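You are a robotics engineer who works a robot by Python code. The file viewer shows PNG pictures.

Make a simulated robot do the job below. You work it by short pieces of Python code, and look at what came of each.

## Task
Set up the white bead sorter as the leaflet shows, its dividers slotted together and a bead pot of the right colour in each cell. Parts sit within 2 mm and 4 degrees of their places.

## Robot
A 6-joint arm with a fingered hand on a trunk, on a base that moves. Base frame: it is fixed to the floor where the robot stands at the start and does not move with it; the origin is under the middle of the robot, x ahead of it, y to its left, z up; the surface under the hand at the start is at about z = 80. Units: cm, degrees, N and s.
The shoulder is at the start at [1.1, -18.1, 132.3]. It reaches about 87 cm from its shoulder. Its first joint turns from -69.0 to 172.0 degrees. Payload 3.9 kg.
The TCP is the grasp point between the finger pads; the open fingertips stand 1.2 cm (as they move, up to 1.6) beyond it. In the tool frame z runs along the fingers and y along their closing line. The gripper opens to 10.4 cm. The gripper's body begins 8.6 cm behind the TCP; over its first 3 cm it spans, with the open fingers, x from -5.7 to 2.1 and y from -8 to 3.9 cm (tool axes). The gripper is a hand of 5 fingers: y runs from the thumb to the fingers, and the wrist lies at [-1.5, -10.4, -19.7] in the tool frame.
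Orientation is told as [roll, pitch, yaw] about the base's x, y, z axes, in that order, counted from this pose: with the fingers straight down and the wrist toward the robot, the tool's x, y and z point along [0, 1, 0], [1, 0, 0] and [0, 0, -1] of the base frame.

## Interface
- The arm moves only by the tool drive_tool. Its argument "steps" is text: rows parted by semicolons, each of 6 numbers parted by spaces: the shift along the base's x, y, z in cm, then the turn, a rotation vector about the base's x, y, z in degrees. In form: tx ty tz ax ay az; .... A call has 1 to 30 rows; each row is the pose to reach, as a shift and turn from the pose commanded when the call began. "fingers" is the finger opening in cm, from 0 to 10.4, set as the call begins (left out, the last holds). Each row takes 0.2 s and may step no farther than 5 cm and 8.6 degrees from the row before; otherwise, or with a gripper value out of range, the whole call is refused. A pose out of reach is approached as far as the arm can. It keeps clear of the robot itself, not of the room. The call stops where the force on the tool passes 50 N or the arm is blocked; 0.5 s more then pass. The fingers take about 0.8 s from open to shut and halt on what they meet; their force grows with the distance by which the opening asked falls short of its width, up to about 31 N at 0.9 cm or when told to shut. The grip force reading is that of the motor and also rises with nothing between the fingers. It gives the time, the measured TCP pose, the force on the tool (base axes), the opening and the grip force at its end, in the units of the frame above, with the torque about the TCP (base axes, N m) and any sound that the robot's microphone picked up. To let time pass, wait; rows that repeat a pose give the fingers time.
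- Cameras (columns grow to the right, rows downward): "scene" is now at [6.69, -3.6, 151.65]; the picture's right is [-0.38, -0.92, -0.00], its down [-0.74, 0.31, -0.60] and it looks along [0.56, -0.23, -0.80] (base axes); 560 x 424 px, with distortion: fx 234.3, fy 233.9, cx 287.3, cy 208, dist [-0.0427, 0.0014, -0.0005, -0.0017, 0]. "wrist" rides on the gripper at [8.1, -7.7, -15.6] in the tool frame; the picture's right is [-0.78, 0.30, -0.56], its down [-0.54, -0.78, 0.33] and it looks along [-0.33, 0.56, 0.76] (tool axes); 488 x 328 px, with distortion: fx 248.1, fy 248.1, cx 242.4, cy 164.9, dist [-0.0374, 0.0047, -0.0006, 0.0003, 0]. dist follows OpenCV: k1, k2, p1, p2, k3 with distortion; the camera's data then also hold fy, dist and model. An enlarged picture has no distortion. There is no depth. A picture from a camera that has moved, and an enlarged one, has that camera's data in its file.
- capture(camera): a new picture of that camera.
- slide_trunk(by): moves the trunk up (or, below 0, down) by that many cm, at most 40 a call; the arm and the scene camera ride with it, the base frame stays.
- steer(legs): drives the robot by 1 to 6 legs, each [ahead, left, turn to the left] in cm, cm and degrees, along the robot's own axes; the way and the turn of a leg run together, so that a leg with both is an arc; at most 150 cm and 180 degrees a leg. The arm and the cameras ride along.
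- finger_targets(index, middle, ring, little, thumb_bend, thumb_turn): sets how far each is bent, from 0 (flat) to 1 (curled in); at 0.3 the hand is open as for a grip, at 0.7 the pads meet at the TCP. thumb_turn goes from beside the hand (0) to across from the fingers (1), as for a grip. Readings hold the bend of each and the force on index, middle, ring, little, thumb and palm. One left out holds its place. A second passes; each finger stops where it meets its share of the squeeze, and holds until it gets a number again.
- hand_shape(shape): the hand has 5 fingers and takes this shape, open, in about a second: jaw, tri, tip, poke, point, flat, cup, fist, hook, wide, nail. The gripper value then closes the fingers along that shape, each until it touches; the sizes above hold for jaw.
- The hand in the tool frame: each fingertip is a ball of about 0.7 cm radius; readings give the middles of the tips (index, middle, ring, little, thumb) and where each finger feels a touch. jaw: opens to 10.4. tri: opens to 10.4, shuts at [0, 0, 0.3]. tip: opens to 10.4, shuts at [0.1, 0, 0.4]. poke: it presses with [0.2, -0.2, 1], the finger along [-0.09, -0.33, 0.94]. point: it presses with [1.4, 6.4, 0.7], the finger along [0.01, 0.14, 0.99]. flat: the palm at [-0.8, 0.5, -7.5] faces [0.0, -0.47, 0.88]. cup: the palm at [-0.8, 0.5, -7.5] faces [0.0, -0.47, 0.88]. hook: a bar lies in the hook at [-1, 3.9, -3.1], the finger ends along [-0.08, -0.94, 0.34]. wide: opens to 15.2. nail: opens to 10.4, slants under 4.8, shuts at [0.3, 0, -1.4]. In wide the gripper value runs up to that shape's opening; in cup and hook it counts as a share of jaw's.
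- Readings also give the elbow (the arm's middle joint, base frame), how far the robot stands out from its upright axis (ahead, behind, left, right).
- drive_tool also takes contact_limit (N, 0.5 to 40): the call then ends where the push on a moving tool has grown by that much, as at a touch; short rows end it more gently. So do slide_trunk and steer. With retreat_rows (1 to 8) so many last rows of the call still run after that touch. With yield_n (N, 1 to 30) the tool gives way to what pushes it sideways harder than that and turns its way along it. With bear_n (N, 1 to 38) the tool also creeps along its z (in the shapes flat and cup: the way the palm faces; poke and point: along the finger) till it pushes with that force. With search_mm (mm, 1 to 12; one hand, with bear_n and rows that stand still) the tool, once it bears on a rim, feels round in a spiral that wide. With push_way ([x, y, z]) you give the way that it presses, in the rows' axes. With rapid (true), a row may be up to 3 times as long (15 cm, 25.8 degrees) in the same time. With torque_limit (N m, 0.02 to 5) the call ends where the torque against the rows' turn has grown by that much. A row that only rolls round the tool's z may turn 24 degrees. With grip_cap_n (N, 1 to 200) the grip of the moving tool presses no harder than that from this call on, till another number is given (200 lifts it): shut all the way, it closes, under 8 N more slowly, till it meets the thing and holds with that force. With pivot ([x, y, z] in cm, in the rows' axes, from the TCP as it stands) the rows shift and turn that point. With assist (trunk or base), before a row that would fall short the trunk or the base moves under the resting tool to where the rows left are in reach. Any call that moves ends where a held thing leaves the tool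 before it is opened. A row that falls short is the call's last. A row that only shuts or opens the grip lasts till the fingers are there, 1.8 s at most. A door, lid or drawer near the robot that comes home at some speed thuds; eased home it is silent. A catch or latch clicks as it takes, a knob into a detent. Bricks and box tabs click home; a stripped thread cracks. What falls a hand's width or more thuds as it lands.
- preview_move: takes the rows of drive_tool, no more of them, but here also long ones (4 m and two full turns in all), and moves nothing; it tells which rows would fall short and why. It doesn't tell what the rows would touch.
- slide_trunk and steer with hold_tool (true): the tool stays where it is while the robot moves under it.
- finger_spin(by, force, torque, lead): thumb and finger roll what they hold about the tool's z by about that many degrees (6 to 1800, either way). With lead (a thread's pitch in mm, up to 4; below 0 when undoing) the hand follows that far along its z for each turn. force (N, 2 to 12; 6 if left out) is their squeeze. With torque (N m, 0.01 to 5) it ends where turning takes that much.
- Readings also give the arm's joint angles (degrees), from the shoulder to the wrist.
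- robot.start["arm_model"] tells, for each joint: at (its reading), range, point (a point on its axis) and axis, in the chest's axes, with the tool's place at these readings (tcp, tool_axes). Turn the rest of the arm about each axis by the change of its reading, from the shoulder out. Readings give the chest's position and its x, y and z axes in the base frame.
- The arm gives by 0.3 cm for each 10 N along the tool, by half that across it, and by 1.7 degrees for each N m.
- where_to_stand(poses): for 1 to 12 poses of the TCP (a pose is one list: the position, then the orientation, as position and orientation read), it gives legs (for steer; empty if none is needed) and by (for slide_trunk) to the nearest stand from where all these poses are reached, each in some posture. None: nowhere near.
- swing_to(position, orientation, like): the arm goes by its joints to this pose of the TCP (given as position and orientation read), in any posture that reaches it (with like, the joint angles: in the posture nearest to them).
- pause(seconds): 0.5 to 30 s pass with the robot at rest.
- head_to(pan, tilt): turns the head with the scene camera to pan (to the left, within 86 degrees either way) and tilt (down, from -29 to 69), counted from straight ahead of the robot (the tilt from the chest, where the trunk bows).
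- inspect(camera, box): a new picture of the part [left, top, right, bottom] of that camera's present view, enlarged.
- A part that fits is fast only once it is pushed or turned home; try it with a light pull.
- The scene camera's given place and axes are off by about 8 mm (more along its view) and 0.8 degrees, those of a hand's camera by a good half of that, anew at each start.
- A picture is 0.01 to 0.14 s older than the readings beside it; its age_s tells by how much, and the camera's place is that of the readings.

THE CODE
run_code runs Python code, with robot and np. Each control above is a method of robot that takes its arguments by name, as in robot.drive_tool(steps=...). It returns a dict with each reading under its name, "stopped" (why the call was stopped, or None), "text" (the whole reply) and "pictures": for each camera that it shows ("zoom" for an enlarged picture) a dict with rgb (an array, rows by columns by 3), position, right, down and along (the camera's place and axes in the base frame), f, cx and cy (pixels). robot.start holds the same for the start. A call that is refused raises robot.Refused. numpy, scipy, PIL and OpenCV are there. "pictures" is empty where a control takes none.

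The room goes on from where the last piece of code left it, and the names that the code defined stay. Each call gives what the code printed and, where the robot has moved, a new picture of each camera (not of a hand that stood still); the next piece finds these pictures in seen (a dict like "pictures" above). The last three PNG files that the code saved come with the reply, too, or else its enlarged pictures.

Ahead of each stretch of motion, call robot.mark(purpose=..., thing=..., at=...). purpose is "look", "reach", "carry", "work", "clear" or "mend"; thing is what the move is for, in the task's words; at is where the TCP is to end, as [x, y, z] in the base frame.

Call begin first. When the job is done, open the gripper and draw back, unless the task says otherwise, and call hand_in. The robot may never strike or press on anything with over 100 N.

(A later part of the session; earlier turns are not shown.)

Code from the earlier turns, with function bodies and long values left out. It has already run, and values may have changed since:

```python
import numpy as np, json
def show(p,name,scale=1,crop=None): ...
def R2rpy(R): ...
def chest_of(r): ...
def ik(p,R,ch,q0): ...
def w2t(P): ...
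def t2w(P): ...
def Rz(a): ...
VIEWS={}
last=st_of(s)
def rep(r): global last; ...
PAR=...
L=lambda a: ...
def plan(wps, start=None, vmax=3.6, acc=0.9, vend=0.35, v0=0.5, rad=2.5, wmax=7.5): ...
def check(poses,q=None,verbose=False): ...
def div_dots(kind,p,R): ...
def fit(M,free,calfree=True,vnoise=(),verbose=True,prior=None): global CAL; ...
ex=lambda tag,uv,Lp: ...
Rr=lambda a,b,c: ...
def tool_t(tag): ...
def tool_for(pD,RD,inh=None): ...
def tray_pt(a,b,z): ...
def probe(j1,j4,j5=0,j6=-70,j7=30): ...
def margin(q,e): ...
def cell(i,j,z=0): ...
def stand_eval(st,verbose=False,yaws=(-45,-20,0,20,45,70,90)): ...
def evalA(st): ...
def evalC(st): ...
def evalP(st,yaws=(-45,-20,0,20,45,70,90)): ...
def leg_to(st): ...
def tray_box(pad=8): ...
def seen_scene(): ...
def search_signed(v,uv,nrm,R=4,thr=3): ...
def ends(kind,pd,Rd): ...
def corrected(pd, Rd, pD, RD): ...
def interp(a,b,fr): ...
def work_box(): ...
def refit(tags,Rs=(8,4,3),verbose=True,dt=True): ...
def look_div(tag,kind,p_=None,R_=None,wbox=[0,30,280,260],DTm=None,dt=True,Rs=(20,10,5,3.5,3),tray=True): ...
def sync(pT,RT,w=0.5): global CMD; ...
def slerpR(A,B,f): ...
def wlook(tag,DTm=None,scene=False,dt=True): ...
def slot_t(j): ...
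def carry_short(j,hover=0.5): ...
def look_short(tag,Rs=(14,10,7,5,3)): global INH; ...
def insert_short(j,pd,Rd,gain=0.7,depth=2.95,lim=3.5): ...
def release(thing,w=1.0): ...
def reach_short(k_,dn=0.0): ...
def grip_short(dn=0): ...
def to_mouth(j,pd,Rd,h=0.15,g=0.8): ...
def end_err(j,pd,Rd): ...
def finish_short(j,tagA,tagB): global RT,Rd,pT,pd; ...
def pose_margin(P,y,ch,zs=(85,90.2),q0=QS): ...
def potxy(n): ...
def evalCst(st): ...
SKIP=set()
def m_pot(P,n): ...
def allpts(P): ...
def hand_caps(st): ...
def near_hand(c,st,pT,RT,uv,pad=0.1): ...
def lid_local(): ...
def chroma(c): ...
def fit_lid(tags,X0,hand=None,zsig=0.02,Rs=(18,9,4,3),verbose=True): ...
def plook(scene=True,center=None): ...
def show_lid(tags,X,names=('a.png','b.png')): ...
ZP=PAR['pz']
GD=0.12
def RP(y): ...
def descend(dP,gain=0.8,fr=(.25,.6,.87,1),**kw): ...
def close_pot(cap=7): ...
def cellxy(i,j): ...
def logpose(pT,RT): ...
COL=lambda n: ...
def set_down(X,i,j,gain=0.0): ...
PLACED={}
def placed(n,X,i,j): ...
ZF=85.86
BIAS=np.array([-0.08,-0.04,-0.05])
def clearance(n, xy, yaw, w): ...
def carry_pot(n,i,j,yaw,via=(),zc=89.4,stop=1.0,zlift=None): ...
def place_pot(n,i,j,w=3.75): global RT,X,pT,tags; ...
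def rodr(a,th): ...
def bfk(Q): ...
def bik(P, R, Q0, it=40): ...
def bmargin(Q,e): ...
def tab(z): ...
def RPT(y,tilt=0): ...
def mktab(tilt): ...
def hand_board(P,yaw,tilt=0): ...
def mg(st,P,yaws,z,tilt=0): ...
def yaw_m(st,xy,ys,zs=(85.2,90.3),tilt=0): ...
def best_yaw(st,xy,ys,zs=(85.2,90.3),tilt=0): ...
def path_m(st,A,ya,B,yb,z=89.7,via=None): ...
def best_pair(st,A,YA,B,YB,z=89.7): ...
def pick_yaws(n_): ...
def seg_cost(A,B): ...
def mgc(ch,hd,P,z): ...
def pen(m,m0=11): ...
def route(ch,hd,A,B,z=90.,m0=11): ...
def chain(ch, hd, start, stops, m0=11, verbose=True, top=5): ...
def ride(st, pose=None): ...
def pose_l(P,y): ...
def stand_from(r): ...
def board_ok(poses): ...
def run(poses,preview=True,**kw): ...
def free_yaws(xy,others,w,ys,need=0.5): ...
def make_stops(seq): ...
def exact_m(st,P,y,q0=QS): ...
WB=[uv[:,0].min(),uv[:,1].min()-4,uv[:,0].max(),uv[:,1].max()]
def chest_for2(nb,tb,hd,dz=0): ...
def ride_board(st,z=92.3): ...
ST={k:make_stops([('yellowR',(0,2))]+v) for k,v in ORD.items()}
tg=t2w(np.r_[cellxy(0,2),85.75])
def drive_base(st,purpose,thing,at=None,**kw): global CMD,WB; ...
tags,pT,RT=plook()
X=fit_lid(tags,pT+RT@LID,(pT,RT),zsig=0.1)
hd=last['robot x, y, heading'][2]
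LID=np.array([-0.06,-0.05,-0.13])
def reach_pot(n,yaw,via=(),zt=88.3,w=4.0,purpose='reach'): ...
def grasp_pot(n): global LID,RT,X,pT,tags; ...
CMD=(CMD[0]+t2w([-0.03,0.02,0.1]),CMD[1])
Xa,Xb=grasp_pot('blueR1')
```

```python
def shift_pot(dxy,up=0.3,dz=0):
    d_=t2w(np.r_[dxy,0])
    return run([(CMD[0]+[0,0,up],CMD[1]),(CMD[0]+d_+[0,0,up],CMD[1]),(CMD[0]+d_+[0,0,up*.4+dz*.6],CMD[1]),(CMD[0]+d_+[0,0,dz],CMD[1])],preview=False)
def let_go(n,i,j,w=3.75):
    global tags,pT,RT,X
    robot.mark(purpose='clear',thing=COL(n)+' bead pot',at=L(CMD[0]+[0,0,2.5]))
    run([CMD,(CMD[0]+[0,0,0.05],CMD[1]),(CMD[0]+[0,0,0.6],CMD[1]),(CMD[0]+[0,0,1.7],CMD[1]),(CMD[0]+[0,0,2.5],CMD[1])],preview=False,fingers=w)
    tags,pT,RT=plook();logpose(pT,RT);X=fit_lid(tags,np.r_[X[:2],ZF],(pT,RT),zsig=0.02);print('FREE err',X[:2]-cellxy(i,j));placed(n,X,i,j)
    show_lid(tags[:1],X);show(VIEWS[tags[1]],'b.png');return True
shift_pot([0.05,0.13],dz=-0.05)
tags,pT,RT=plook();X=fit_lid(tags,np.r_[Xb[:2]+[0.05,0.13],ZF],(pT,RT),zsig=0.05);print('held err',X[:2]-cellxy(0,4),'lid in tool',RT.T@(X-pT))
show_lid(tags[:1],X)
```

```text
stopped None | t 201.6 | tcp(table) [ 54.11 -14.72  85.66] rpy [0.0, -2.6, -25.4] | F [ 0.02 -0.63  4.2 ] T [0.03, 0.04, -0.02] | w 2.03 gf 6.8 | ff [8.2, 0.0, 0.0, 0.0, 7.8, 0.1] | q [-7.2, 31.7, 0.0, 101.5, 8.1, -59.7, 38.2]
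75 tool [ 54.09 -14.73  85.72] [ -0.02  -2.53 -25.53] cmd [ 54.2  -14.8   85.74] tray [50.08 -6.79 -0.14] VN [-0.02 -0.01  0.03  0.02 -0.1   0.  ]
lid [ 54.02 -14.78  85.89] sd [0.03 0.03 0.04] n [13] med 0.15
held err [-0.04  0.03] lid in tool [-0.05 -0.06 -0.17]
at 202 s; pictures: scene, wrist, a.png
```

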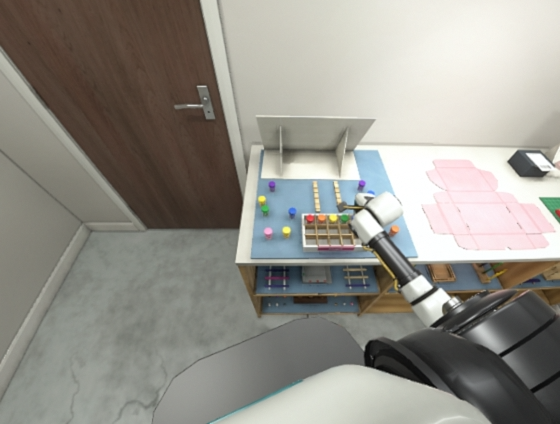

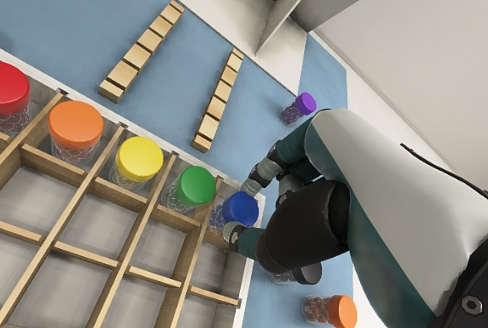

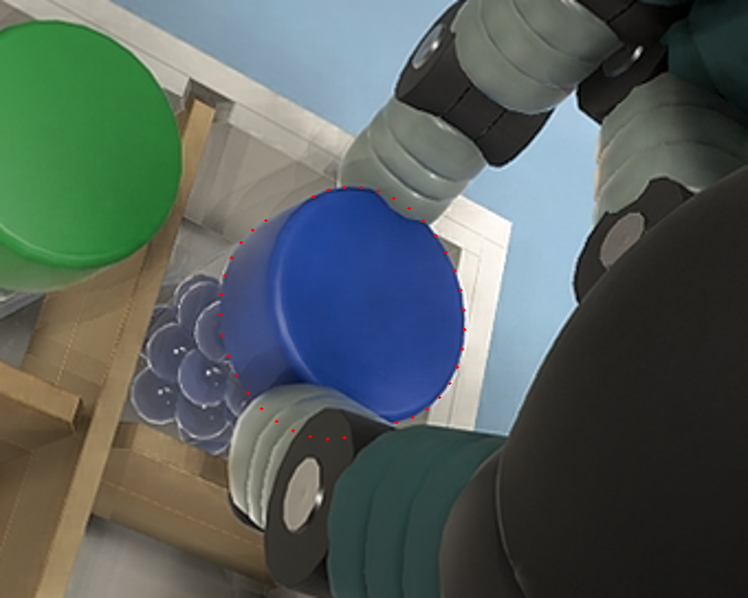

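```python
let_go('blueR1',0,4)
def place_pot(n,i,j,w=3.75,tol=0.12):
    global tags,pT,RT,X
    assert last['finger forces'][0]>1 and last['gripper_width']>1.8
    tags,pT,RT=plook();logpose(pT,RT);X=fit_lid(tags,pT+RT@LID,(pT,RT),zsig=0.05);e=X[:2]-cellxy(i,j);print('lid in tool',RT.T@(X-pT),'err',e)
    assert np.abs(e).max()<0.5
    set_down(X+[0,0,-0.04],i,j,gain=0.6)
    for it in range(3):
        tags,pT,RT=plook();logpose(pT,RT);X=fit_lid(tags,np.r_[X[:2],ZF+0.02],(pT,RT),zsig=0.03);e=X[:2]-cellxy(i,j);print('held err',e,'z',round(X[2],2))
        if np.linalg.norm(e)<=tol or it==2: break
        shift_pot(-e*0.7,up=0.27)
    if np.linalg.norm(e)>0.15 or X[2]>ZF+0.2: print('NOT RELEASED');show_lid(tags,X);return False
    return let_go(n,i,j,w)
b=chain(chest_of(last),hd,np.r_[pT[:2],-5],ST['e'][1:])
```

```text
stopped None | t 204.0 | tcp(table) [ 54.08 -14.78  88.2 ] rpy [0.0, -2.4, -25.6] | F [-0.83 -0.63 -0.3 ] T [0.0, -0.02, 0.01] | w 3.57 gf 0.1 | ff [0.1, 0.0, 0.0, 0.0, 0.1, 0.1] | q [-7.7, 34.7, 0.0, 105.6, 10.2, -63.3, 39.9]
76 tool [ 54.08 -14.8   88.13] [ -0.02  -2.43 -25.56] cmd [ 54.2  -14.8   88.24] tray [50.08 -6.8  -0.12] VN [-0.05  0.06 -0.07 -0.08  0.03  0.01]
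lid [ 53.97 -14.83  85.87] sd [0.01 0.01 0.02] n [36] med 0.21
FREE err [-0.09 -0.02]
   purpleR yaw -30.0 via [] path m 29 m 21 cost 5.7
   c14 yaw -45.0 via [] path m 19 m 17 cost 6.8
   blueR2 yaw -45.0 via [] path m 19 m 30 cost 5.4
   c13 yaw -45.0 via [] path m 13 m 11 cost 6.1
   greenR yaw -15.0 via [] path m 13 m 28 cost 7.4
   c12 yaw 45.0 via [] path m 26 m 28 cost 8.8
   orangeR2 yaw 90.0 via [] path m 12 m 15 cost 6.7
   c10 yaw 60.0 via [] path m 16 m 25 cost 8.9
   yellowL2 yaw 60.0 via [] path m 12 m 11 cost 2.5
   c11 yaw 45.0 via [] path m 12 m 27 cost 3.8
   pink yaw 90.0 via [] path m 10 m 10 cost 6.4
   c24 yaw 90.0 via [] path m 10 m 15 cost 9.3
   yellowL1 yaw 60.0 via [] path m 14 m 14 cost 11.5
   c20 yaw 60.0 via [] path m 14 m 23 cost 7.4
   greenL2 yaw 60.0 via [] path m 11 m 11 cost 6.2
   c21 yaw 45.0 via [] path m 11 m 20 cost 7.2
   blueL yaw 45.0 via [] path m 18 m 16 cost 4.7
   c22 yaw 45.0 via [] path m 18 m 21 cost 5.5
   purpleL yaw 15.0 via [] path m 13 m 10 cost 10.2
   c23 yaw 45.0 via [] path m 12 m 10 cost 11.0
at 204 s; pictures: scene, wrist, a.png, b.png
```

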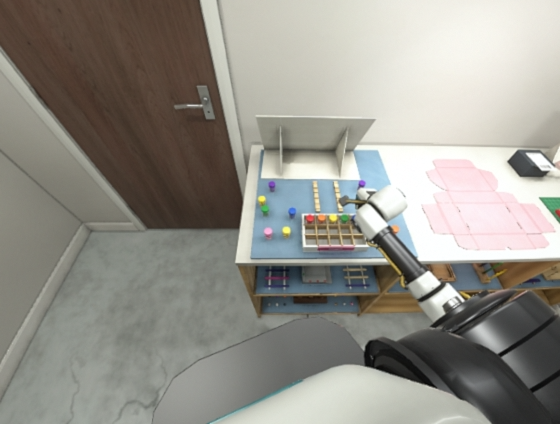

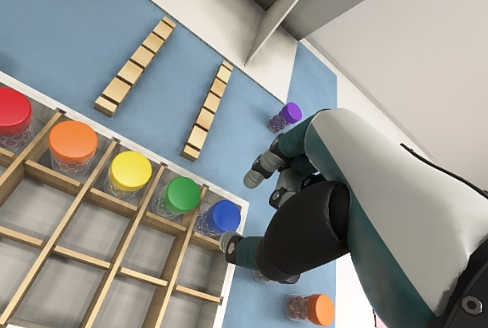

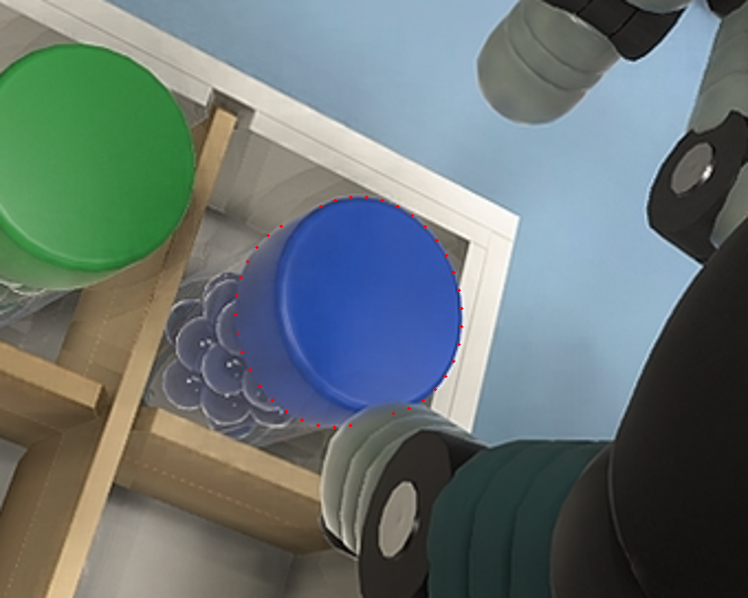

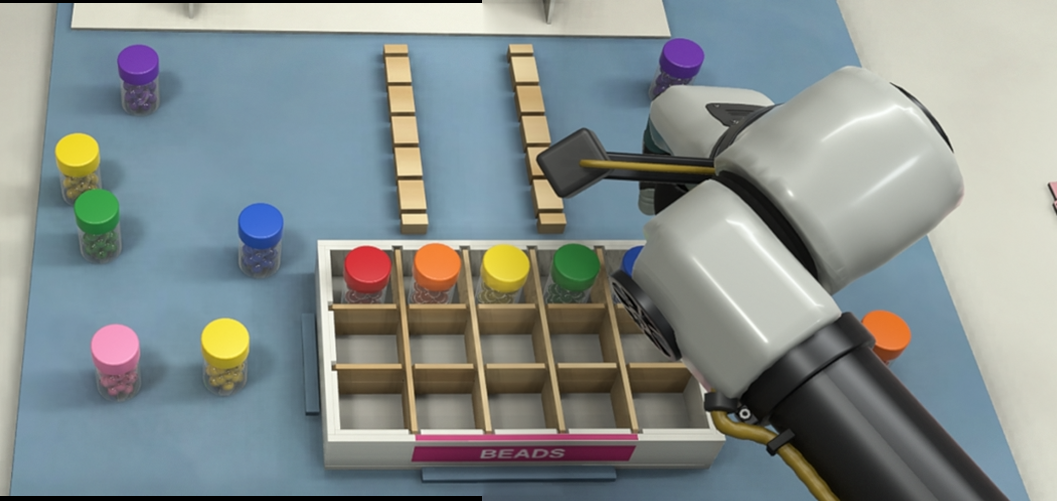

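```python
r=reach_pot('purpleR',-25)
Xa,Xb=grasp_pot('purpleR')
r=carry_pot('purpleR',1,4,-47,zc=90.4)
ok=place_pot('purpleR',1,4)
```

```text
clearance 2.24
ik worst 0.0 min [ -5.01  24.98   0.    41.45  -3.47 -63.43  37.2 ] max [ 36.06  34.22   0.   102.35  10.35 -47.04  39.3 ] maxstep 9.931444039546605
10 margins 26
stopped None | t 207.3 | tcp(table) [ 71.23 -20.47  85.18] rpy [0.0, -2.1, -45.5] | F [0.18 0.39 0.1 ] T [0.0, 0.02, 0.03] | w 3.76 gf 0.1 | ff [0.0, 0.0, 0.0, 0.1, 0.0, 0.0] | q [34.6, 25.2, 0.0, 44.6, -2.9, -49.0, 38.7]
77 tool [ 71.19 -20.46  85.19] [  0.03  -2.1  -45.48] cmd [ 71.3  -20.58  85.31] tray [50.09 -6.79 -0.1 ] VN [-0.06 -0.01 -0.12 -0.08  0.05 -0.02]
lid [ 71.22 -20.62  85.38] sd [0.   0.01 0.01] n [69] med 0.25
lid in tool [-0.13  0.1  -0.19]
stopped None | t 208.9 | tcp(table) [ 71.21 -20.51  85.17] rpy [0.0, -2.1, -45.5] | F [-0.    0.85 -0.5 ] T [0.01, -0.02, -0.02] | w 2.11 gf 6.7 | ff [7.0, 0.0, 0.0, 0.1, 7.2, 0.1] | q [34.6, 25.2, 0.0, 44.6, -2.8, -49.0, 38.7]
[[0.1, 1.55, 0.45], [-0.9, -0.41, -5.3], [-2.4, -0.61, -6.04], [-3.54, -0.74, -6.58], [-0.07, -1.99, 0.29]] [[-0.04, 1.2, 0.34], None, None, None, [-0.04, -1.51, 0.26]]
78 tool [ 71.17 -20.51  85.17] [  0.02  -2.11 -45.49] cmd [ 71.3  -20.58  85.31] tray [50.1  -6.79 -0.07] VN [-0.05  0.   -0.11 -0.07  0.07  0.01]
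lid [ 71.02 -20.54  85.45] sd [0.01 0.02 0.03] n [32] med 0.24
held lid in tool [-0.1  -0.12 -0.28] moved [-0.2   0.08  0.07]
clearance 0.63
ik worst 0.0 min [ -2.22  17.56   0.    45.19 -19.59 -91.53  37.49] max [ 34.79  27.83   0.   106.49  -0.11 -49.56  70.54] maxstep 11.401333645123763
14 margins 17 pot clearance 1.0
stopped None | t 212.9 | tcp(table) [ 50.28 -14.76  86.59] rpy [0.1, -2.5, -67.3] | F [0.56 0.21 0.3 ] T [-0.01, 0.01, 0.02] | w 2.11 gf 6.4 | ff [7.3, 0.0, 0.0, 0.1, 7.1, 0.1] | q [-2.4, 17.3, 0.0, 101.7, -20.0, -85.2, 70.3]
79 tool [ 50.22 -14.77  86.59] [  0.07  -2.52 -67.33] cmd [ 50.27 -14.73  86.66] tray [50.08 -6.8  -0.11] VN [-0.05 -0.05 -0.18  0.07  0.06  0.01]
lid [ 50.07 -14.74  86.89] sd [0.01 0.02 0.03] n [26] med 0.32
lid in tool [-0.08 -0.11 -0.3 ] err [0.01 0.06]
stopped None | t 213.8 | tcp(table) [ 50.23 -14.71  85.58] rpy [0.1, -2.5, -67.3] | F [0.63 0.02 2.1 ] T [0.01, -0.03, 0.03] | w 2.16 gf 7.1 | ff [7.8, 0.0, 0.1, 0.1, 7.1, 0.0] | q [-2.6, 16.8, 0.0, 100.1, -20.5, -83.4, 70.9]
[[0.01, 1.22, 0.37], None, None, None, [-0.11, -1.37, 0.3]]
80 tool [ 50.22 -14.77  85.61] [  0.1   -2.56 -67.32] cmd [ 50.27 -14.77  85.61] tray [50.08 -6.8  -0.1 ] VN [ 0.03 -0.19 -0.1   0.05  0.04  0.01]
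lid [ 50.13 -14.79  85.9 ] sd [0.01 0.02 0.03] n [19] med 0.3
held err [0.07 0.01] z 85.9
stopped None | t 215.8 | tcp(table) [ 50.33 -14.83  88.25] rpy [0.1, -2.5, -67.3] | F [-0.64  0.29 -0.6 ] T [0.02, -0.01, -0.01] | w 3.95 gf 0.1 | ff [0.1, 0.0, 0.0, 0.0, 0.0, 0.0] | q [-2.0, 18.1, 0.0, 104.1, -19.1, -87.7, 69.4]
81 tool [ 50.26 -14.8   88.13] [  0.15  -2.56 -67.29] cmd [ 50.27 -14.77  88.11] tray [50.08 -6.8  -0.11] VN [ 0.02 -0.17 -0.09 -0.07  0.01 -0.04]
lid [ 50.01 -14.87  85.87] sd [0.01 0.01 0.01] n [41, 30] med 0.43
FREE err [-0.05 -0.07]
at 216 s; pictures: scene, wrist, a.png, b.png
```

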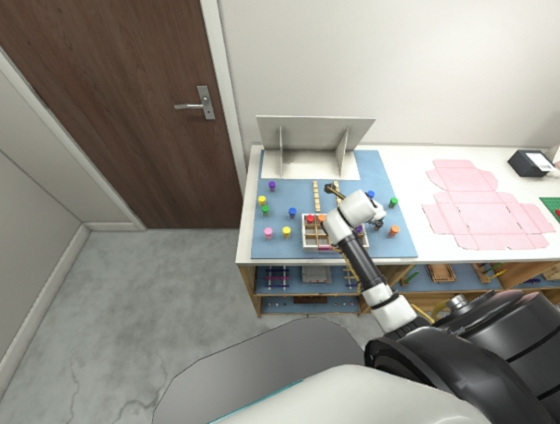

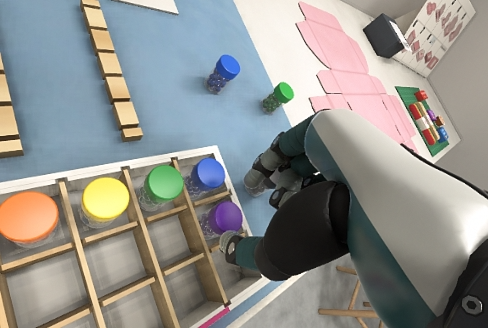

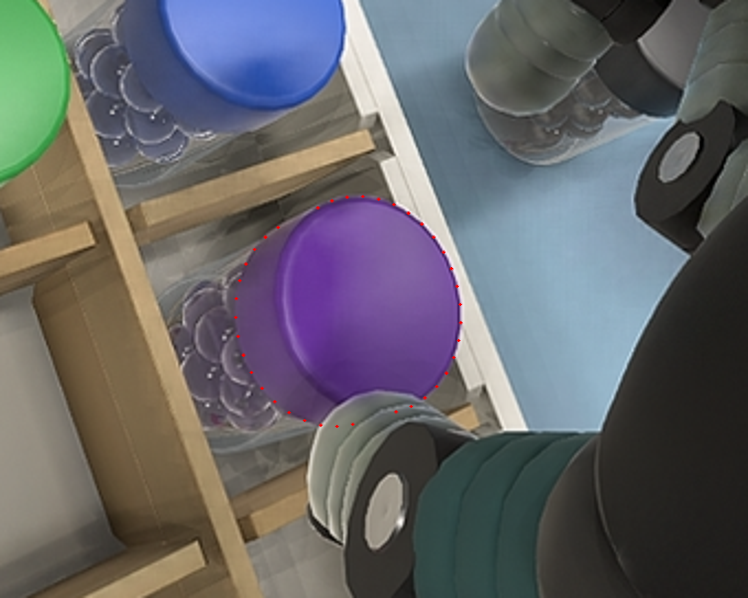

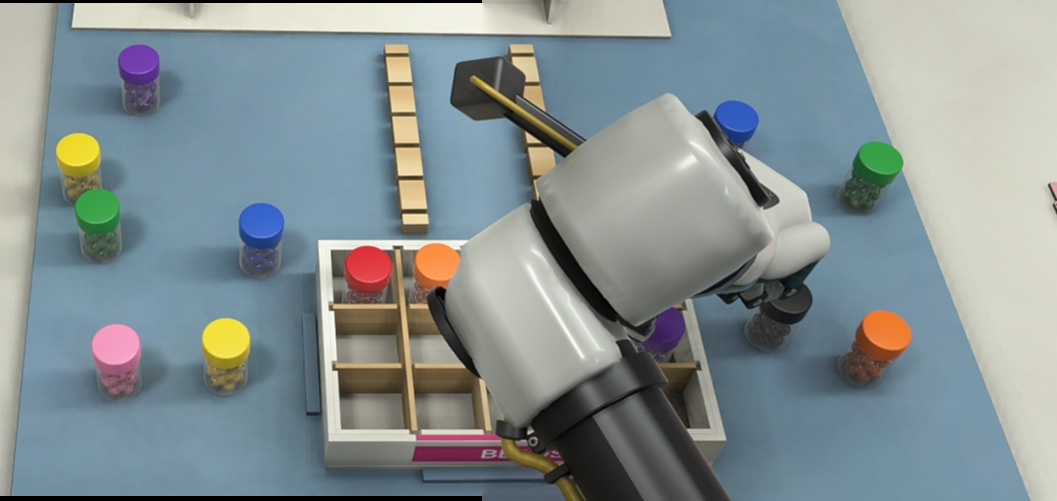

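```python
HB=np.array([-0.055,-0.015,0])   # a lid reads this far off in the pinch, against where it stands once free
def place_pot(n,i,j,w=3.75,tol=0.115):
    global tags,pT,RT,X
    assert last['finger forces'][0]>1 and last['gripper_width']>1.8
    tags,pT,RT=plook();logpose(pT,RT);X=fit_lid(tags,pT+RT@LID,(pT,RT),zsig=0.05)+RT@HB;e=X[:2]-cellxy(i,j);print('lid in tool',RT.T@(X-pT),'err',e)
    assert np.abs(e).max()<0.5
    set_down(X+[0,0,-0.04],i,j,gain=0.65)
    for it in range(3):
        tags,pT,RT=plook();logpose(pT,RT);X=fit_lid(tags,np.r_[X[:2],ZF+0.02],(pT,RT),zsig=0.03)+RT@HB;e=X[:2]-cellxy(i,j);print('held err',e,'z',round(X[2],2))
        if np.linalg.norm(e)<=tol or it==2: break
        shift_pot(-e*0.7,up=0.27)
    if np.linalg.norm(e)>0.15 or X[2]>ZF+0.2: print('NOT RELEASED');show_lid(tags,X);return False
    return let_go(n,i,j,w)
r=reach_pot('blueR2',5)
Xa,Xb=grasp_pot('blueR2')
r=carry_pot('blueR2',1,3,45,zc=90.4)
ok=place_pot('blueR2',1,3,w=3.6)
```

```text
clearance 5.62
ik worst 0.0 min [ -1.41  19.74   0.    65.72 -16.79 -85.91   2.41] max [ 17.44  40.32   0.   102.76  34.48 -48.18  68.17] maxstep 11.079690284427485
12 margins 20
stopped None | t 219.3 | tcp(table) [ 65.85 -22.88  85.11] rpy [-0.1, -2.3, -15.3] | F [-0.85 -0.   -0.3 ] T [0.0, 0.0, 0.03] | w 3.95 gf 0.1 | ff [0.1, 0.0, 0.0, 0.1, 0.1, 0.1] | q [16.5, 37.7, 0.0, 67.3, 33.8, -48.7, 3.1]
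82 tool [ 65.8  -22.75  85.16] [  0.05  -2.25 -15.27] cmd [ 65.81 -22.81  85.31] tray [50.08 -6.8  -0.14] VN [ 0.    0.04 -0.09 -0.04 -0.03  0.02]
lid [ 65.72 -22.85  85.38] sd [0.01 0.01 0.01] n [70, 47] med 0.25
lid in tool [-0.09 -0.07 -0.22]
stopped None | t 220.8 | tcp(table) [ 65.84 -22.91  85.1 ] rpy [-0.1, -2.2, -15.3] | F [-0.41 -0.05 -0.2 ] T [0.0, -0.01, 0.0] | w 1.93 gf 6.6 | ff [7.1, 0.0, 0.0, 0.0, 7.1, 0.0] | q [16.5, 37.7, 0.0, 67.2, 33.8, -48.7, 3.1]
[[0.0, 1.67, 0.43], [-0.78, -0.27, -5.28], [-2.53, -0.65, -6.05], [-3.63, -0.72, -6.62], [0.03, -1.99, 0.29]] [[0.0, 1.35, 0.44], None, None, None, [-0.15, -1.33, 0.34]]
83 tool [ 65.79 -22.78  85.15] [  0.04  -2.25 -15.29] cmd [ 65.81 -22.81  85.31] tray [50.08 -6.8  -0.15] VN [-0.    0.05 -0.09 -0.03 -0.03  0.02]
lid [ 65.75 -22.87  85.41] sd [0.02 0.01 0.03] n [30, 22] med 0.25
held lid in tool [-0.08 -0.03 -0.26] moved [ 0.03 -0.02  0.03]
clearance 0.43
ik worst 0.0 min [-15.69  38.36   0.    67.54  34.35 -54.82 -14.95] max [ 16.54  56.73   0.   111.86  57.88 -47.38   7.47] maxstep 7.411226366198335
14 margins 23 pot clearance 1.01
stopped None | t 224.5 | tcp(table) [ 49.88 -10.68  86.64] rpy [-0.1, -2.5, 24.5] | F [ 1.29  0.27 -0.3 ] T [0.03, -0.03, 0.05] | w 1.81 gf 7.8 | ff [7.4, 0.1, 0.1, 0.0, 7.3, 0.0] | q [-13.7, 47.7, 0.0, 108.1, 54.2, -49.8, -13.6]
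84 tool [ 49.91 -10.72  86.69] [-0.05 -2.56 24.34] cmd [ 50.13 -10.67  86.66] tray [50.08 -6.8  -0.18] VN [ 0.02  0.2  -0.17  0.07  0.04  0.05]
lid [ 49.98 -10.78  86.95] sd [0.02 0.01 0.02] n [24, 42] med 0.22
lid in tool [-0.15 -0.   -0.26] err [-0.06 -0.04]
stopped None | t 225.6 | tcp(table) [ 50.12 -10.65  85.58] rpy [-0.2, -2.6, 24.3] | F [-0.5  -0.08  2.4 ] T [0.02, -0.03, 0.0] | w 1.81 gf 6.3 | ff [8.1, 0.0, 0.0, 0.0, 7.4, 0.1] | q [-12.7, 45.5, 0.0, 106.1, 53.9, -50.1, -16.0]
[[0.0, 1.34, 0.48], None, None, None, [-0.08, -1.32, 0.32]]
85 tool [ 50.07 -10.68  85.61] [-0.13 -2.64 24.36] cmd [ 50.17 -10.64  85.56] tray [50.09 -6.8  -0.16] VN [-0.04  0.09 -0.09  0.04 -0.    0.03]
lid [ 50.14 -10.75  85.89] sd [0.02 0.01 0.02] n [21, 46] med 0.29
held err [ 0.09 -0.  ] z 85.89
stopped None | t 227.8 | tcp(table) [ 49.96 -10.68  87.91] rpy [-0.1, -2.5, 24.4] | F [0.73 0.06 0.5 ] T [0.03, 0.02, 0.02] | w 3.75 gf 0.1 | ff [0.0, 0.0, 0.0, 0.0, 0.0, 0.0] | q [-14.4, 50.0, 0.0, 110.0, 54.6, -49.7, -11.1]
86 tool [ 49.98 -10.65  88.  ] [-0.11 -2.55 24.35] cmd [ 50.17 -10.64  88.06] tray [50.09 -6.8  -0.15] VN [-0.02 -0.04 -0.14  0.03  0.02  0.03]
lid [ 50.17 -10.77  85.86] sd [0.01 0.   0.02] n [41, 56] med 0.26
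FREE err [0.09 0.03]
at 228 s; pictures: scene, wrist, a.png, b.png
```

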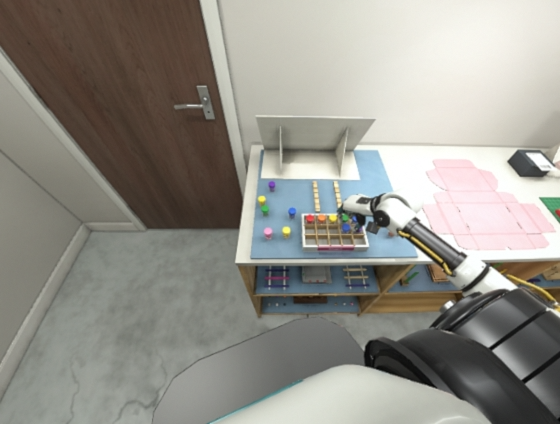

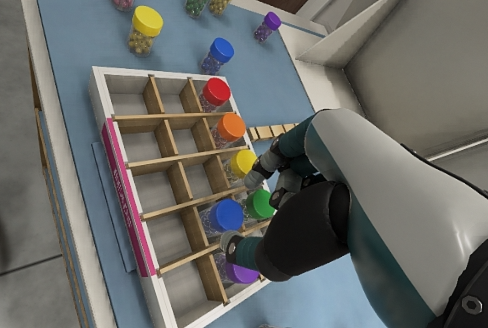

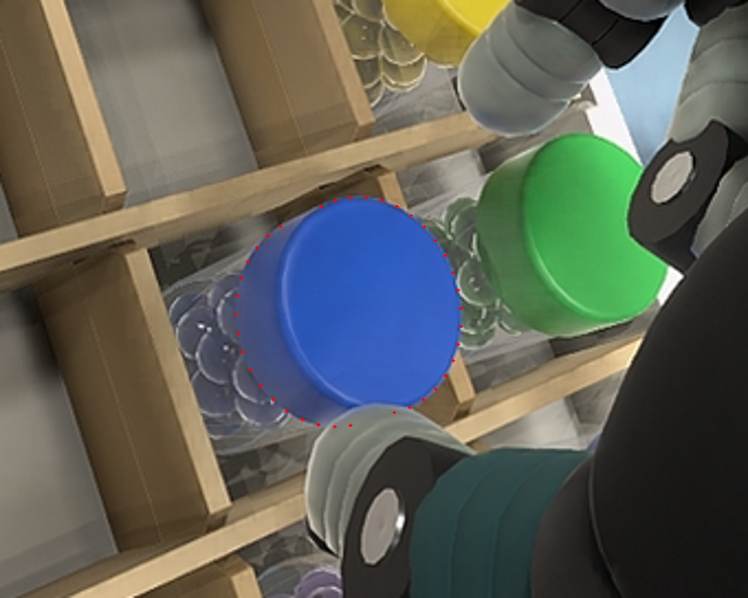

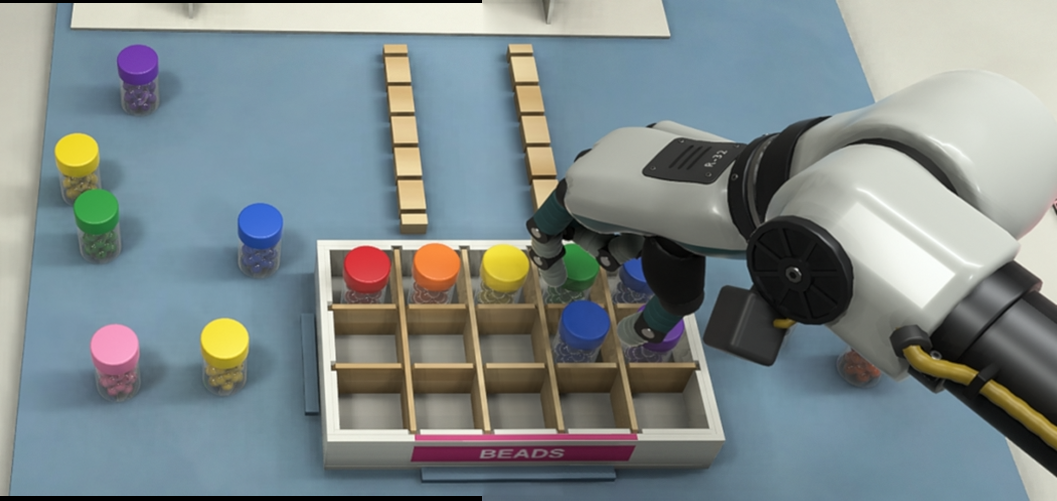

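```python
def audit(tags,hand,update=False):
    out={}
    for n_,ij in sorted(PLACED.items(),key=lambda kv:kv[1]):
        import io,contextlib
        buf=io.StringIO()
        with contextlib.redirect_stdout(buf): X_=fit_lid(tags,np.r_[potxy(n_),ZF],hand,zsig=0.01,Rs=(9,4,3))
        s=buf.getvalue()
        if X_ is None: print(ij,n_,'hidden');continue
        print(ij,n_,'err',X_[:2]-cellxy(*ij),'moved',X_[:2]-potxy(n_),s[s.index(' n ['):].strip());out[n_]=X_
    return out
r=reach_pot('greenR',28)
Xa,Xb=grasp_pot('greenR')
_=audit(tags,(pT,RT))
r=carry_pot('greenR',1,2,45,zc=90.4)
ok=place_pot('greenR',1,2,w=3.6)
```

```text
clearance 8.67
ik worst 0.0 min [-14.06  50.43   0.    52.29  57.61 -52.77 -46.02] max [ 18.49  58.31   0.   107.73  76.38 -44.18 -12.13] maxstep 7.215849727142782
12 margins 21
stopped None | t 231.3 | tcp(table) [ 62.32 -30.83  85.06] rpy [0.0, -2.2, 7.6] | F [-0.71 -0.37 -0.5 ] T [0.01, -0.03, 0.02] | w 3.73 gf 0.1 | ff [0.0, 0.0, 0.1, 0.0, 0.0, 0.1] | q [17.0, 50.6, 0.0, 54.6, 74.3, -52.0, -44.3]
87 tool [ 62.33 -30.86  85.09] [ 0.02 -2.32  7.58] cmd [ 62.39 -30.88  85.31] tray [50.08 -6.8  -0.1 ] VN [-0.06 -0.08  0.06  0.04  0.04 -0.08]
lid [ 62.29 -30.92  85.39] sd [0.01 0.   0.01] n [54, 70] med 0.27
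lid in tool [-0.04 -0.05 -0.3 ]
stopped None | t 232.4 | tcp(table) [ 62.31 -30.89  85.06] rpy [0.0, -2.2, 7.6] | F [ 0.57 -0.1  -0.4 ] T [0.01, 0.02, 0.0] | w 2.3 gf 7.6 | ff [5.2, 0.0, 0.0, 0.1, 5.3, 0.0] | q [16.7, 50.7, 0.0, 54.9, 74.4, -52.0, -44.0]
[[0.1, 1.72, 0.48], [-0.91, -0.42, -4.95], [-2.51, -0.67, -5.78], [-3.6, -0.85, -6.35], [-0.02, -1.97, 0.34]] [[0.05, 1.19, 0.39], None, None, None, [0.08, -1.36, 0.25]]
88 tool [ 62.44 -30.91  85.22] [ 0.1  -2.32  7.64] cmd [ 62.39 -30.88  85.31] tray [50.09 -6.8  -0.11] VN [-0.08 -0.03 -0.08  0.02 -0.03  0.02]
lid [ 62.44 -30.99  85.32] sd [0.02 0.01 0.02] n [31, 49] med 1.13
held lid in tool [-0.07 -0.03 -0.1 ] moved [ 0.15 -0.07 -0.07]
(0, 0) red err [-0.09 -0.02] moved [-0.01  0.  ] n [68] med 0.22
(0, 1) orangeR1 err [ 0.08 -0.04] moved [0.02 0.01] n [66] med 0.18
(0, 2) yellowR err [0.01 0.02] moved [ 0.03 -0.01] n [70] med 0.25
(0, 3) greenL1 err [ 0.05 -0.05] moved [-0.02  0.  ] n [62] med 0.29
(0, 4) blueR1 err [-0.1  -0.06] moved [ 0.   -0.03] n [60] med 0.44
(1, 3) blueR2 err [0.1  0.03] moved [ 0.01 -0.  ] n [59] med 0.34
(1, 4) purpleR err [-0.03 -0.08] moved [ 0.03 -0.01] n [57] med 0.44
clearance 0.44
ik worst 0.0 min [-10.68  38.45   0.    54.37  47.35 -58.37 -44.31] max [ 17.33  60.52   0.   113.46  76.88 -45.57  -7.14] maxstep 9.168783880368814
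16 margins 19 pot clearance 0.89
stopped None | t 236.9 | tcp(table) [50.11 -6.73 86.68] rpy [0.1, -2.5, 24.6] | F [ 0.48 -0.14 -0.9 ] T [-0.02, 0.0, 0.05] | w 2.3 gf 6.9 | ff [6.5, 0.1, 0.0, 0.0, 6.4, 0.0] | q [-8.6, 38.2, 0.0, 109.1, 46.9, -57.8, -14.4]
89 tool [50.04 -6.75 86.7 ] [ 0.04 -2.58 24.64] cmd [50.2  -6.7  86.78] tray [50.09 -6.8  -0.14] VN [-0.04 -0.05  0.02  0.09 -0.02  0.06]
lid [50.11 -6.84 86.93] sd [0.02 0.01 0.03] n [19, 41] med 0.33
lid in tool [-0.17 -0.02 -0.23] err [ 0.05 -0.09]
stopped None | t 237.9 | tcp(table) [50.02 -6.7  85.6 ] rpy [0.0, -2.6, 24.5] | F [ 1.01  0.16 -0.2 ] T [0.01, 0.01, -0.01] | w 2.3 gf 7.4 | ff [6.5, 0.0, 0.0, 0.0, 6.5, 0.0] | q [-8.4, 36.9, 0.0, 107.6, 46.6, -57.2, -16.0]
[[-0.13, 1.2, 0.39], None, None, None, [-0.05, -1.42, 0.25]]
90 tool [50.02 -6.73 85.67] [ 0.06 -2.61 24.61] cmd [50.17 -6.64 85.7 ] tray [50.09 -6.8  -0.14] VN [-0.03  0.16 -0.08  0.05  0.05 -0.02]
lid [50.07 -6.85 85.92] sd [0.02 0.01 0.02] n [15, 43] med 0.37
held err [ 0.01 -0.1 ] z 85.92
stopped None | t 240.0 | tcp(table) [50.18 -6.58 88.14] rpy [0.0, -2.6, 24.5] | F [-0.21  0.56  1.3 ] T [-0.01, 0.0, 0.03] | w 3.67 gf 0.0 | ff [0.0, 0.1, 0.0, 0.1, 0.0, 0.1] | q [-8.8, 40.0, 0.0, 111.2, 47.3, -58.5, -12.1]
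91 tool [50.04 -6.67 88.07] [ 0.05 -2.61 24.61] cmd [50.17 -6.64 88.2 ] tray [50.09 -6.8  -0.16] VN [-0.06  0.15 -0.    0.03  0.09  0.02]
lid [50.09 -6.86 85.87] sd [0.01 0.   0.02] n [36, 55] med 0.35
FREE err [ 0.   -0.06]
at 240 s; pictures: scene, wrist, a.png, b.png
```

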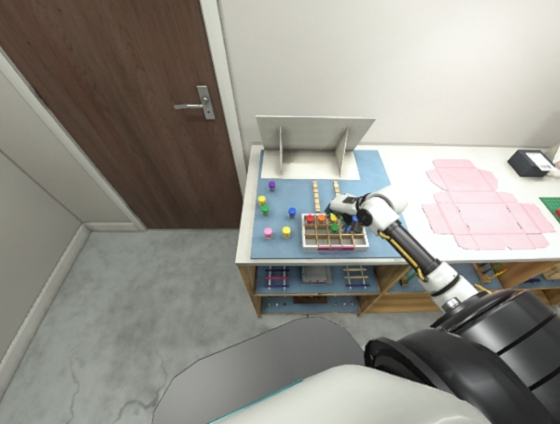

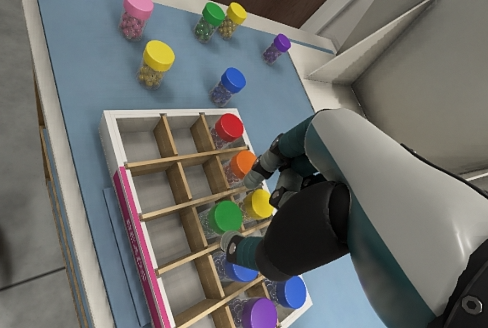

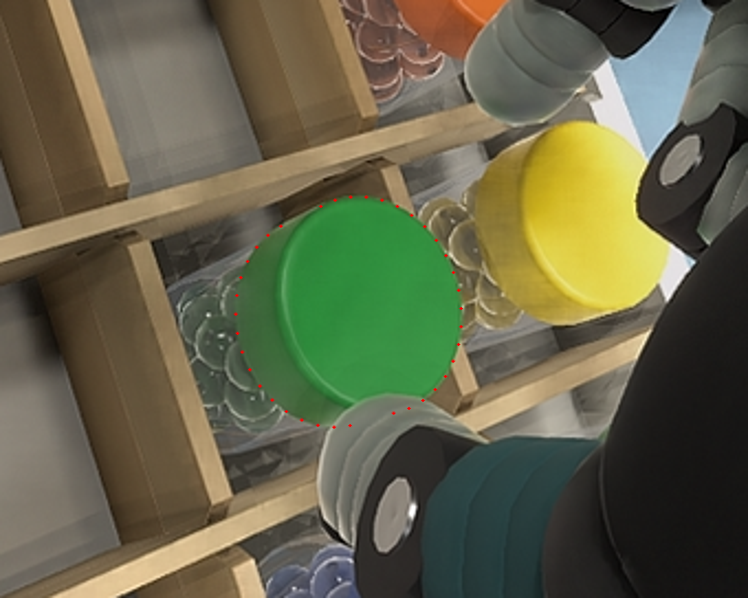

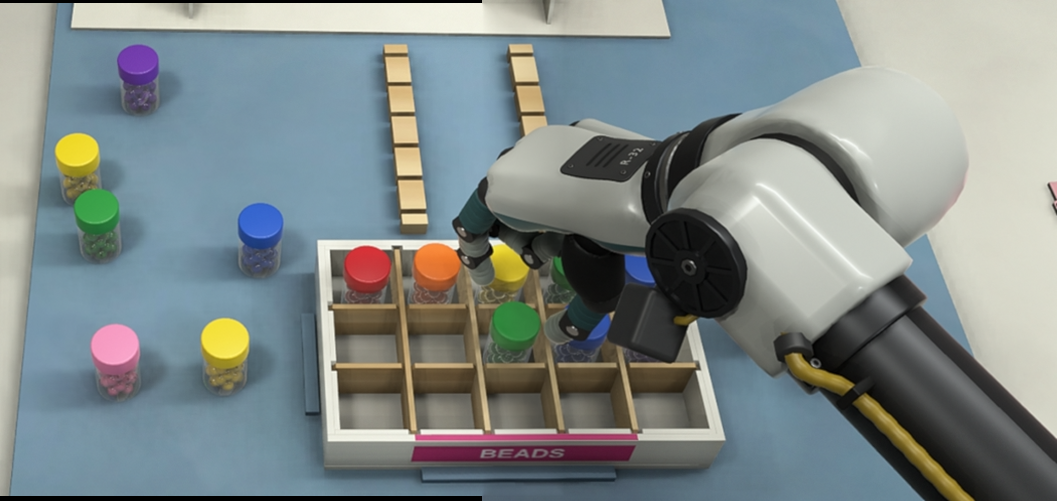

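```python
CMD=(CMD[0]+t2w([-0.02,0.03,-0.08]),CMD[1])
ch=chest_of(last)
for y in(85,90,95,100,105):
    print(y,round(float(clearance('orangeR2',potxy('orangeR2'),y,4.0)),2),[round(float(margin(*ik(t2w(np.r_[potxy('orangeR2'),z]),RP(y),ch,last['joint angles']))),1) for z in(85.2,88.5,90.8)],route(ch,hd,np.r_[pT[:2],45],np.r_[potxy('orangeR2'),y],z=88.4),route(ch,hd,np.r_[potxy('orangeR2'),y],np.r_[cellxy(1,0),70],z=90.8))
```

```text
85 0.55 [23.1, 17.6, 13.4] (6.696763212917235, [], 13.816202663694671) (8.85050292648645, [], 12.45731832670734)
90 0.77 [24.4, 19.9, 16.1] (6.770726052638784, [], 15.34469957872576) (8.873644026089012, [], 14.512974741376684)
95 1.01 [19.4, 20.2, 18.6] (7.091001761539653, [], 16.781754616622706) (8.903308489081192, [], 16.328582382011135)
100 1.26 [15.0, 15.1, 15.4] (7.72760633910388, [], 14.79764982694453) (8.939431374631456, [], 13.772384809446697)
105 1.53 [11.0, 10.5, 10.4] (8.369464199227957, [], 10.382803401266072) (8.98193476104927, [], 9.699136724633536)
at 240 s; pictures: none, as the robot has not moved
```

```python
r=reach_pot('orangeR2',96)
Xa,Xb=grasp_pot('orangeR2')
r=carry_pot('orangeR2',1,0,68,zc=90.5)
ok=place_pot('orangeR2',1,0)
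```

```text
clearance 1.06
ik worst 0.0 min [ -11.64   43.54    0.     51.79   52.49  -93.61 -105.55] max [ 17.66  62.69   0.   109.76 101.34 -51.46 -15.03] maxstep 15.64449965183671
12 margins 17
stopped None | t 243.5 | tcp(table) [ 49.83 -27.55  85.35] rpy [-0.2, -2.5, 75.8] | F [ 0.08 -0.5  -0.7 ] T [0.02, -0.02, 0.04] | w 3.97 gf 0.1 | ff [0.1, 0.1, 0.1, 0.1, 0.0, 0.0] | q [15.4, 53.6, 0.0, 55.0, 89.8, -92.7, -104.1]
92 tool [ 49.89 -27.57  85.35] [-0.11 -2.68 75.76] cmd [ 49.84 -27.55  85.31] tray [50.09 -6.8  -0.1 ] VN [-0.03 -0.   -0.01  0.05  0.01 -0.02]
lid [ 49.76 -27.59  85.37] sd [0.   0.   0.01] n [66, 67] med 0.24
lid in tool [ 0.12 -0.   -0.02]
stopped None | t 245.0 | tcp(table) [ 49.84 -27.54  85.33] rpy [0.0, -2.7, 75.7] | F [ 0.62  0.34 -0.2 ] T [0.0, 0.02, -0.01] | w 2.24 gf 6.8 | ff [6.8, 0.0, 0.1, 0.0, 6.9, 0.0] | q [15.4, 53.6, 0.0, 55.0, 89.8, -92.7, -104.1]
[[-0.06, 1.62, 0.36], [-0.78, -0.33, -5.2], [-2.53, -0.8, -6.12], [-3.58, -0.76, -6.65], [0.01, -1.91, 0.32]] [[-0.04, 1.23, 0.43], None, None, None, [0.1, -1.43, 0.3]]
93 tool [ 49.87 -27.56  85.34] [-0.11 -2.74 75.72] cmd [ 49.84 -27.55  85.31] tray [50.09 -6.8  -0.11] VN [-0.04 -0.01 -0.02  0.04  0.03 -0.  ]
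lid [ 49.78 -27.7   85.42] sd [0.01 0.01 0.01] n [31, 30] med 0.31
held lid in tool [ 0.11 -0.12 -0.09] moved [ 0.02 -0.11  0.05]
clearance 1.64
ik worst 0.0 min [  -0.85   25.61    0.     54.66   52.14  -93.27 -103.69] max [ 16.01  62.28   0.   107.94 101.4  -70.52 -36.  ] maxstep 8.925595651742611
16 margins 17 pot clearance 0.91
stopped None | t 249.5 | tcp(table) [50.28  1.23 86.71] rpy [0.1, -2.5, 47.8] | F [ 0.08 -0.5   0.8 ] T [0.04, -0.01, -0.02] | w 2.06 gf 7.1 | ff [6.7, 0.1, 0.1, 0.0, 6.7, 0.0] | q [5.0, 25.6, 0.0, 102.9, 52.1, -76.2, -40.7]
94 tool [50.22  1.17 86.78] [ 0.1  -2.55 47.72] cmd [50.32  1.27 86.84] tray [50.09 -6.81 -0.15] VN [-0.12  0.08 -0.15  0.01  0.07 -0.04]
lid [50.09  1.11 86.8 ] sd [0.01 0.01 0.02] n [31, 49] med 0.45
lid in tool [ 0.04 -0.12 -0.02] err [ 0.03 -0.12]
stopped None | t 250.5 | tcp(table) [50.27  1.2  85.86] rpy [0.0, -2.5, 47.8] | F [0.43 0.27 0.  ] T [-0.03, 0.0, 0.0] | w 2.06 gf 7.7 | ff [6.8, 0.0, 0.1, 0.1, 6.7, 0.0] | q [4.9, 24.9, 0.0, 101.7, 51.8, -75.3, -41.9]
[[0.04, 1.11, 0.35], None, None, None, [0.16, -1.33, 0.29]]
95 tool [50.19  1.17 85.9 ] [ 0.05 -2.56 47.73] cmd [50.3   1.35 85.89] tray [50.1  -6.81 -0.13] VN [-0.05  0.04 -0.14  0.    0.08  0.  ]
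lid [50.08  1.11 85.9 ] sd [0.01 0.01 0.02] n [29, 51] med 0.46
held err [ 0.01 -0.12] z 85.9
stopped None | t 251.7 | tcp(table) [50.19  1.33 85.83] rpy [0.0, -2.5, 47.8] | F [-0.32  0.84 -0.6 ] T [0.02, 0.02, 0.01] | w 2.06 gf 6.8 | ff [6.9, 0.0, 0.0, 0.0, 6.8, 0.0] | q [5.0, 24.7, 0.0, 101.6, 51.6, -75.4, -41.9]
96 tool [50.17  1.27 85.91] [ 0.02 -2.54 47.72] cmd [50.29  1.43 85.89] tray [50.1  -6.8  -0.12] VN [-0.09  0.06 -0.18  0.09  0.09 -0.05]
lid [50.06  1.21 85.92] sd [0.01 0.01 0.02] n [31, 51] med 0.45
held err [-0.01 -0.02] z 85.92
stopped None | t 253.9 | tcp(table) [50.23  1.37 88.55] rpy [0.0, -2.5, 47.8] | F [-0.19 -0.07 -0.2 ] T [0.04, 0.0, 0.0] | w 3.79 gf 0.1 | ff [0.0, 0.1, 0.0, 0.1, 0.1, 0.0] | q [5.4, 26.6, 0.0, 105.3, 52.6, -77.7, -38.5]
97 tool [50.26  1.27 88.45] [-0.04 -2.51 47.73] cmd [50.29  1.43 88.39] tray [50.08 -6.8  -0.17] VN [-0.06  0.19 -0.2   0.02  0.06  0.  ]
lid [50.2   1.25 85.88] sd [0.01 0.   0.01] n [60, 69] med 0.28
FREE err [0.09 0.05]
at 254 s; pictures: scene, wrist, a.png, b.png
```

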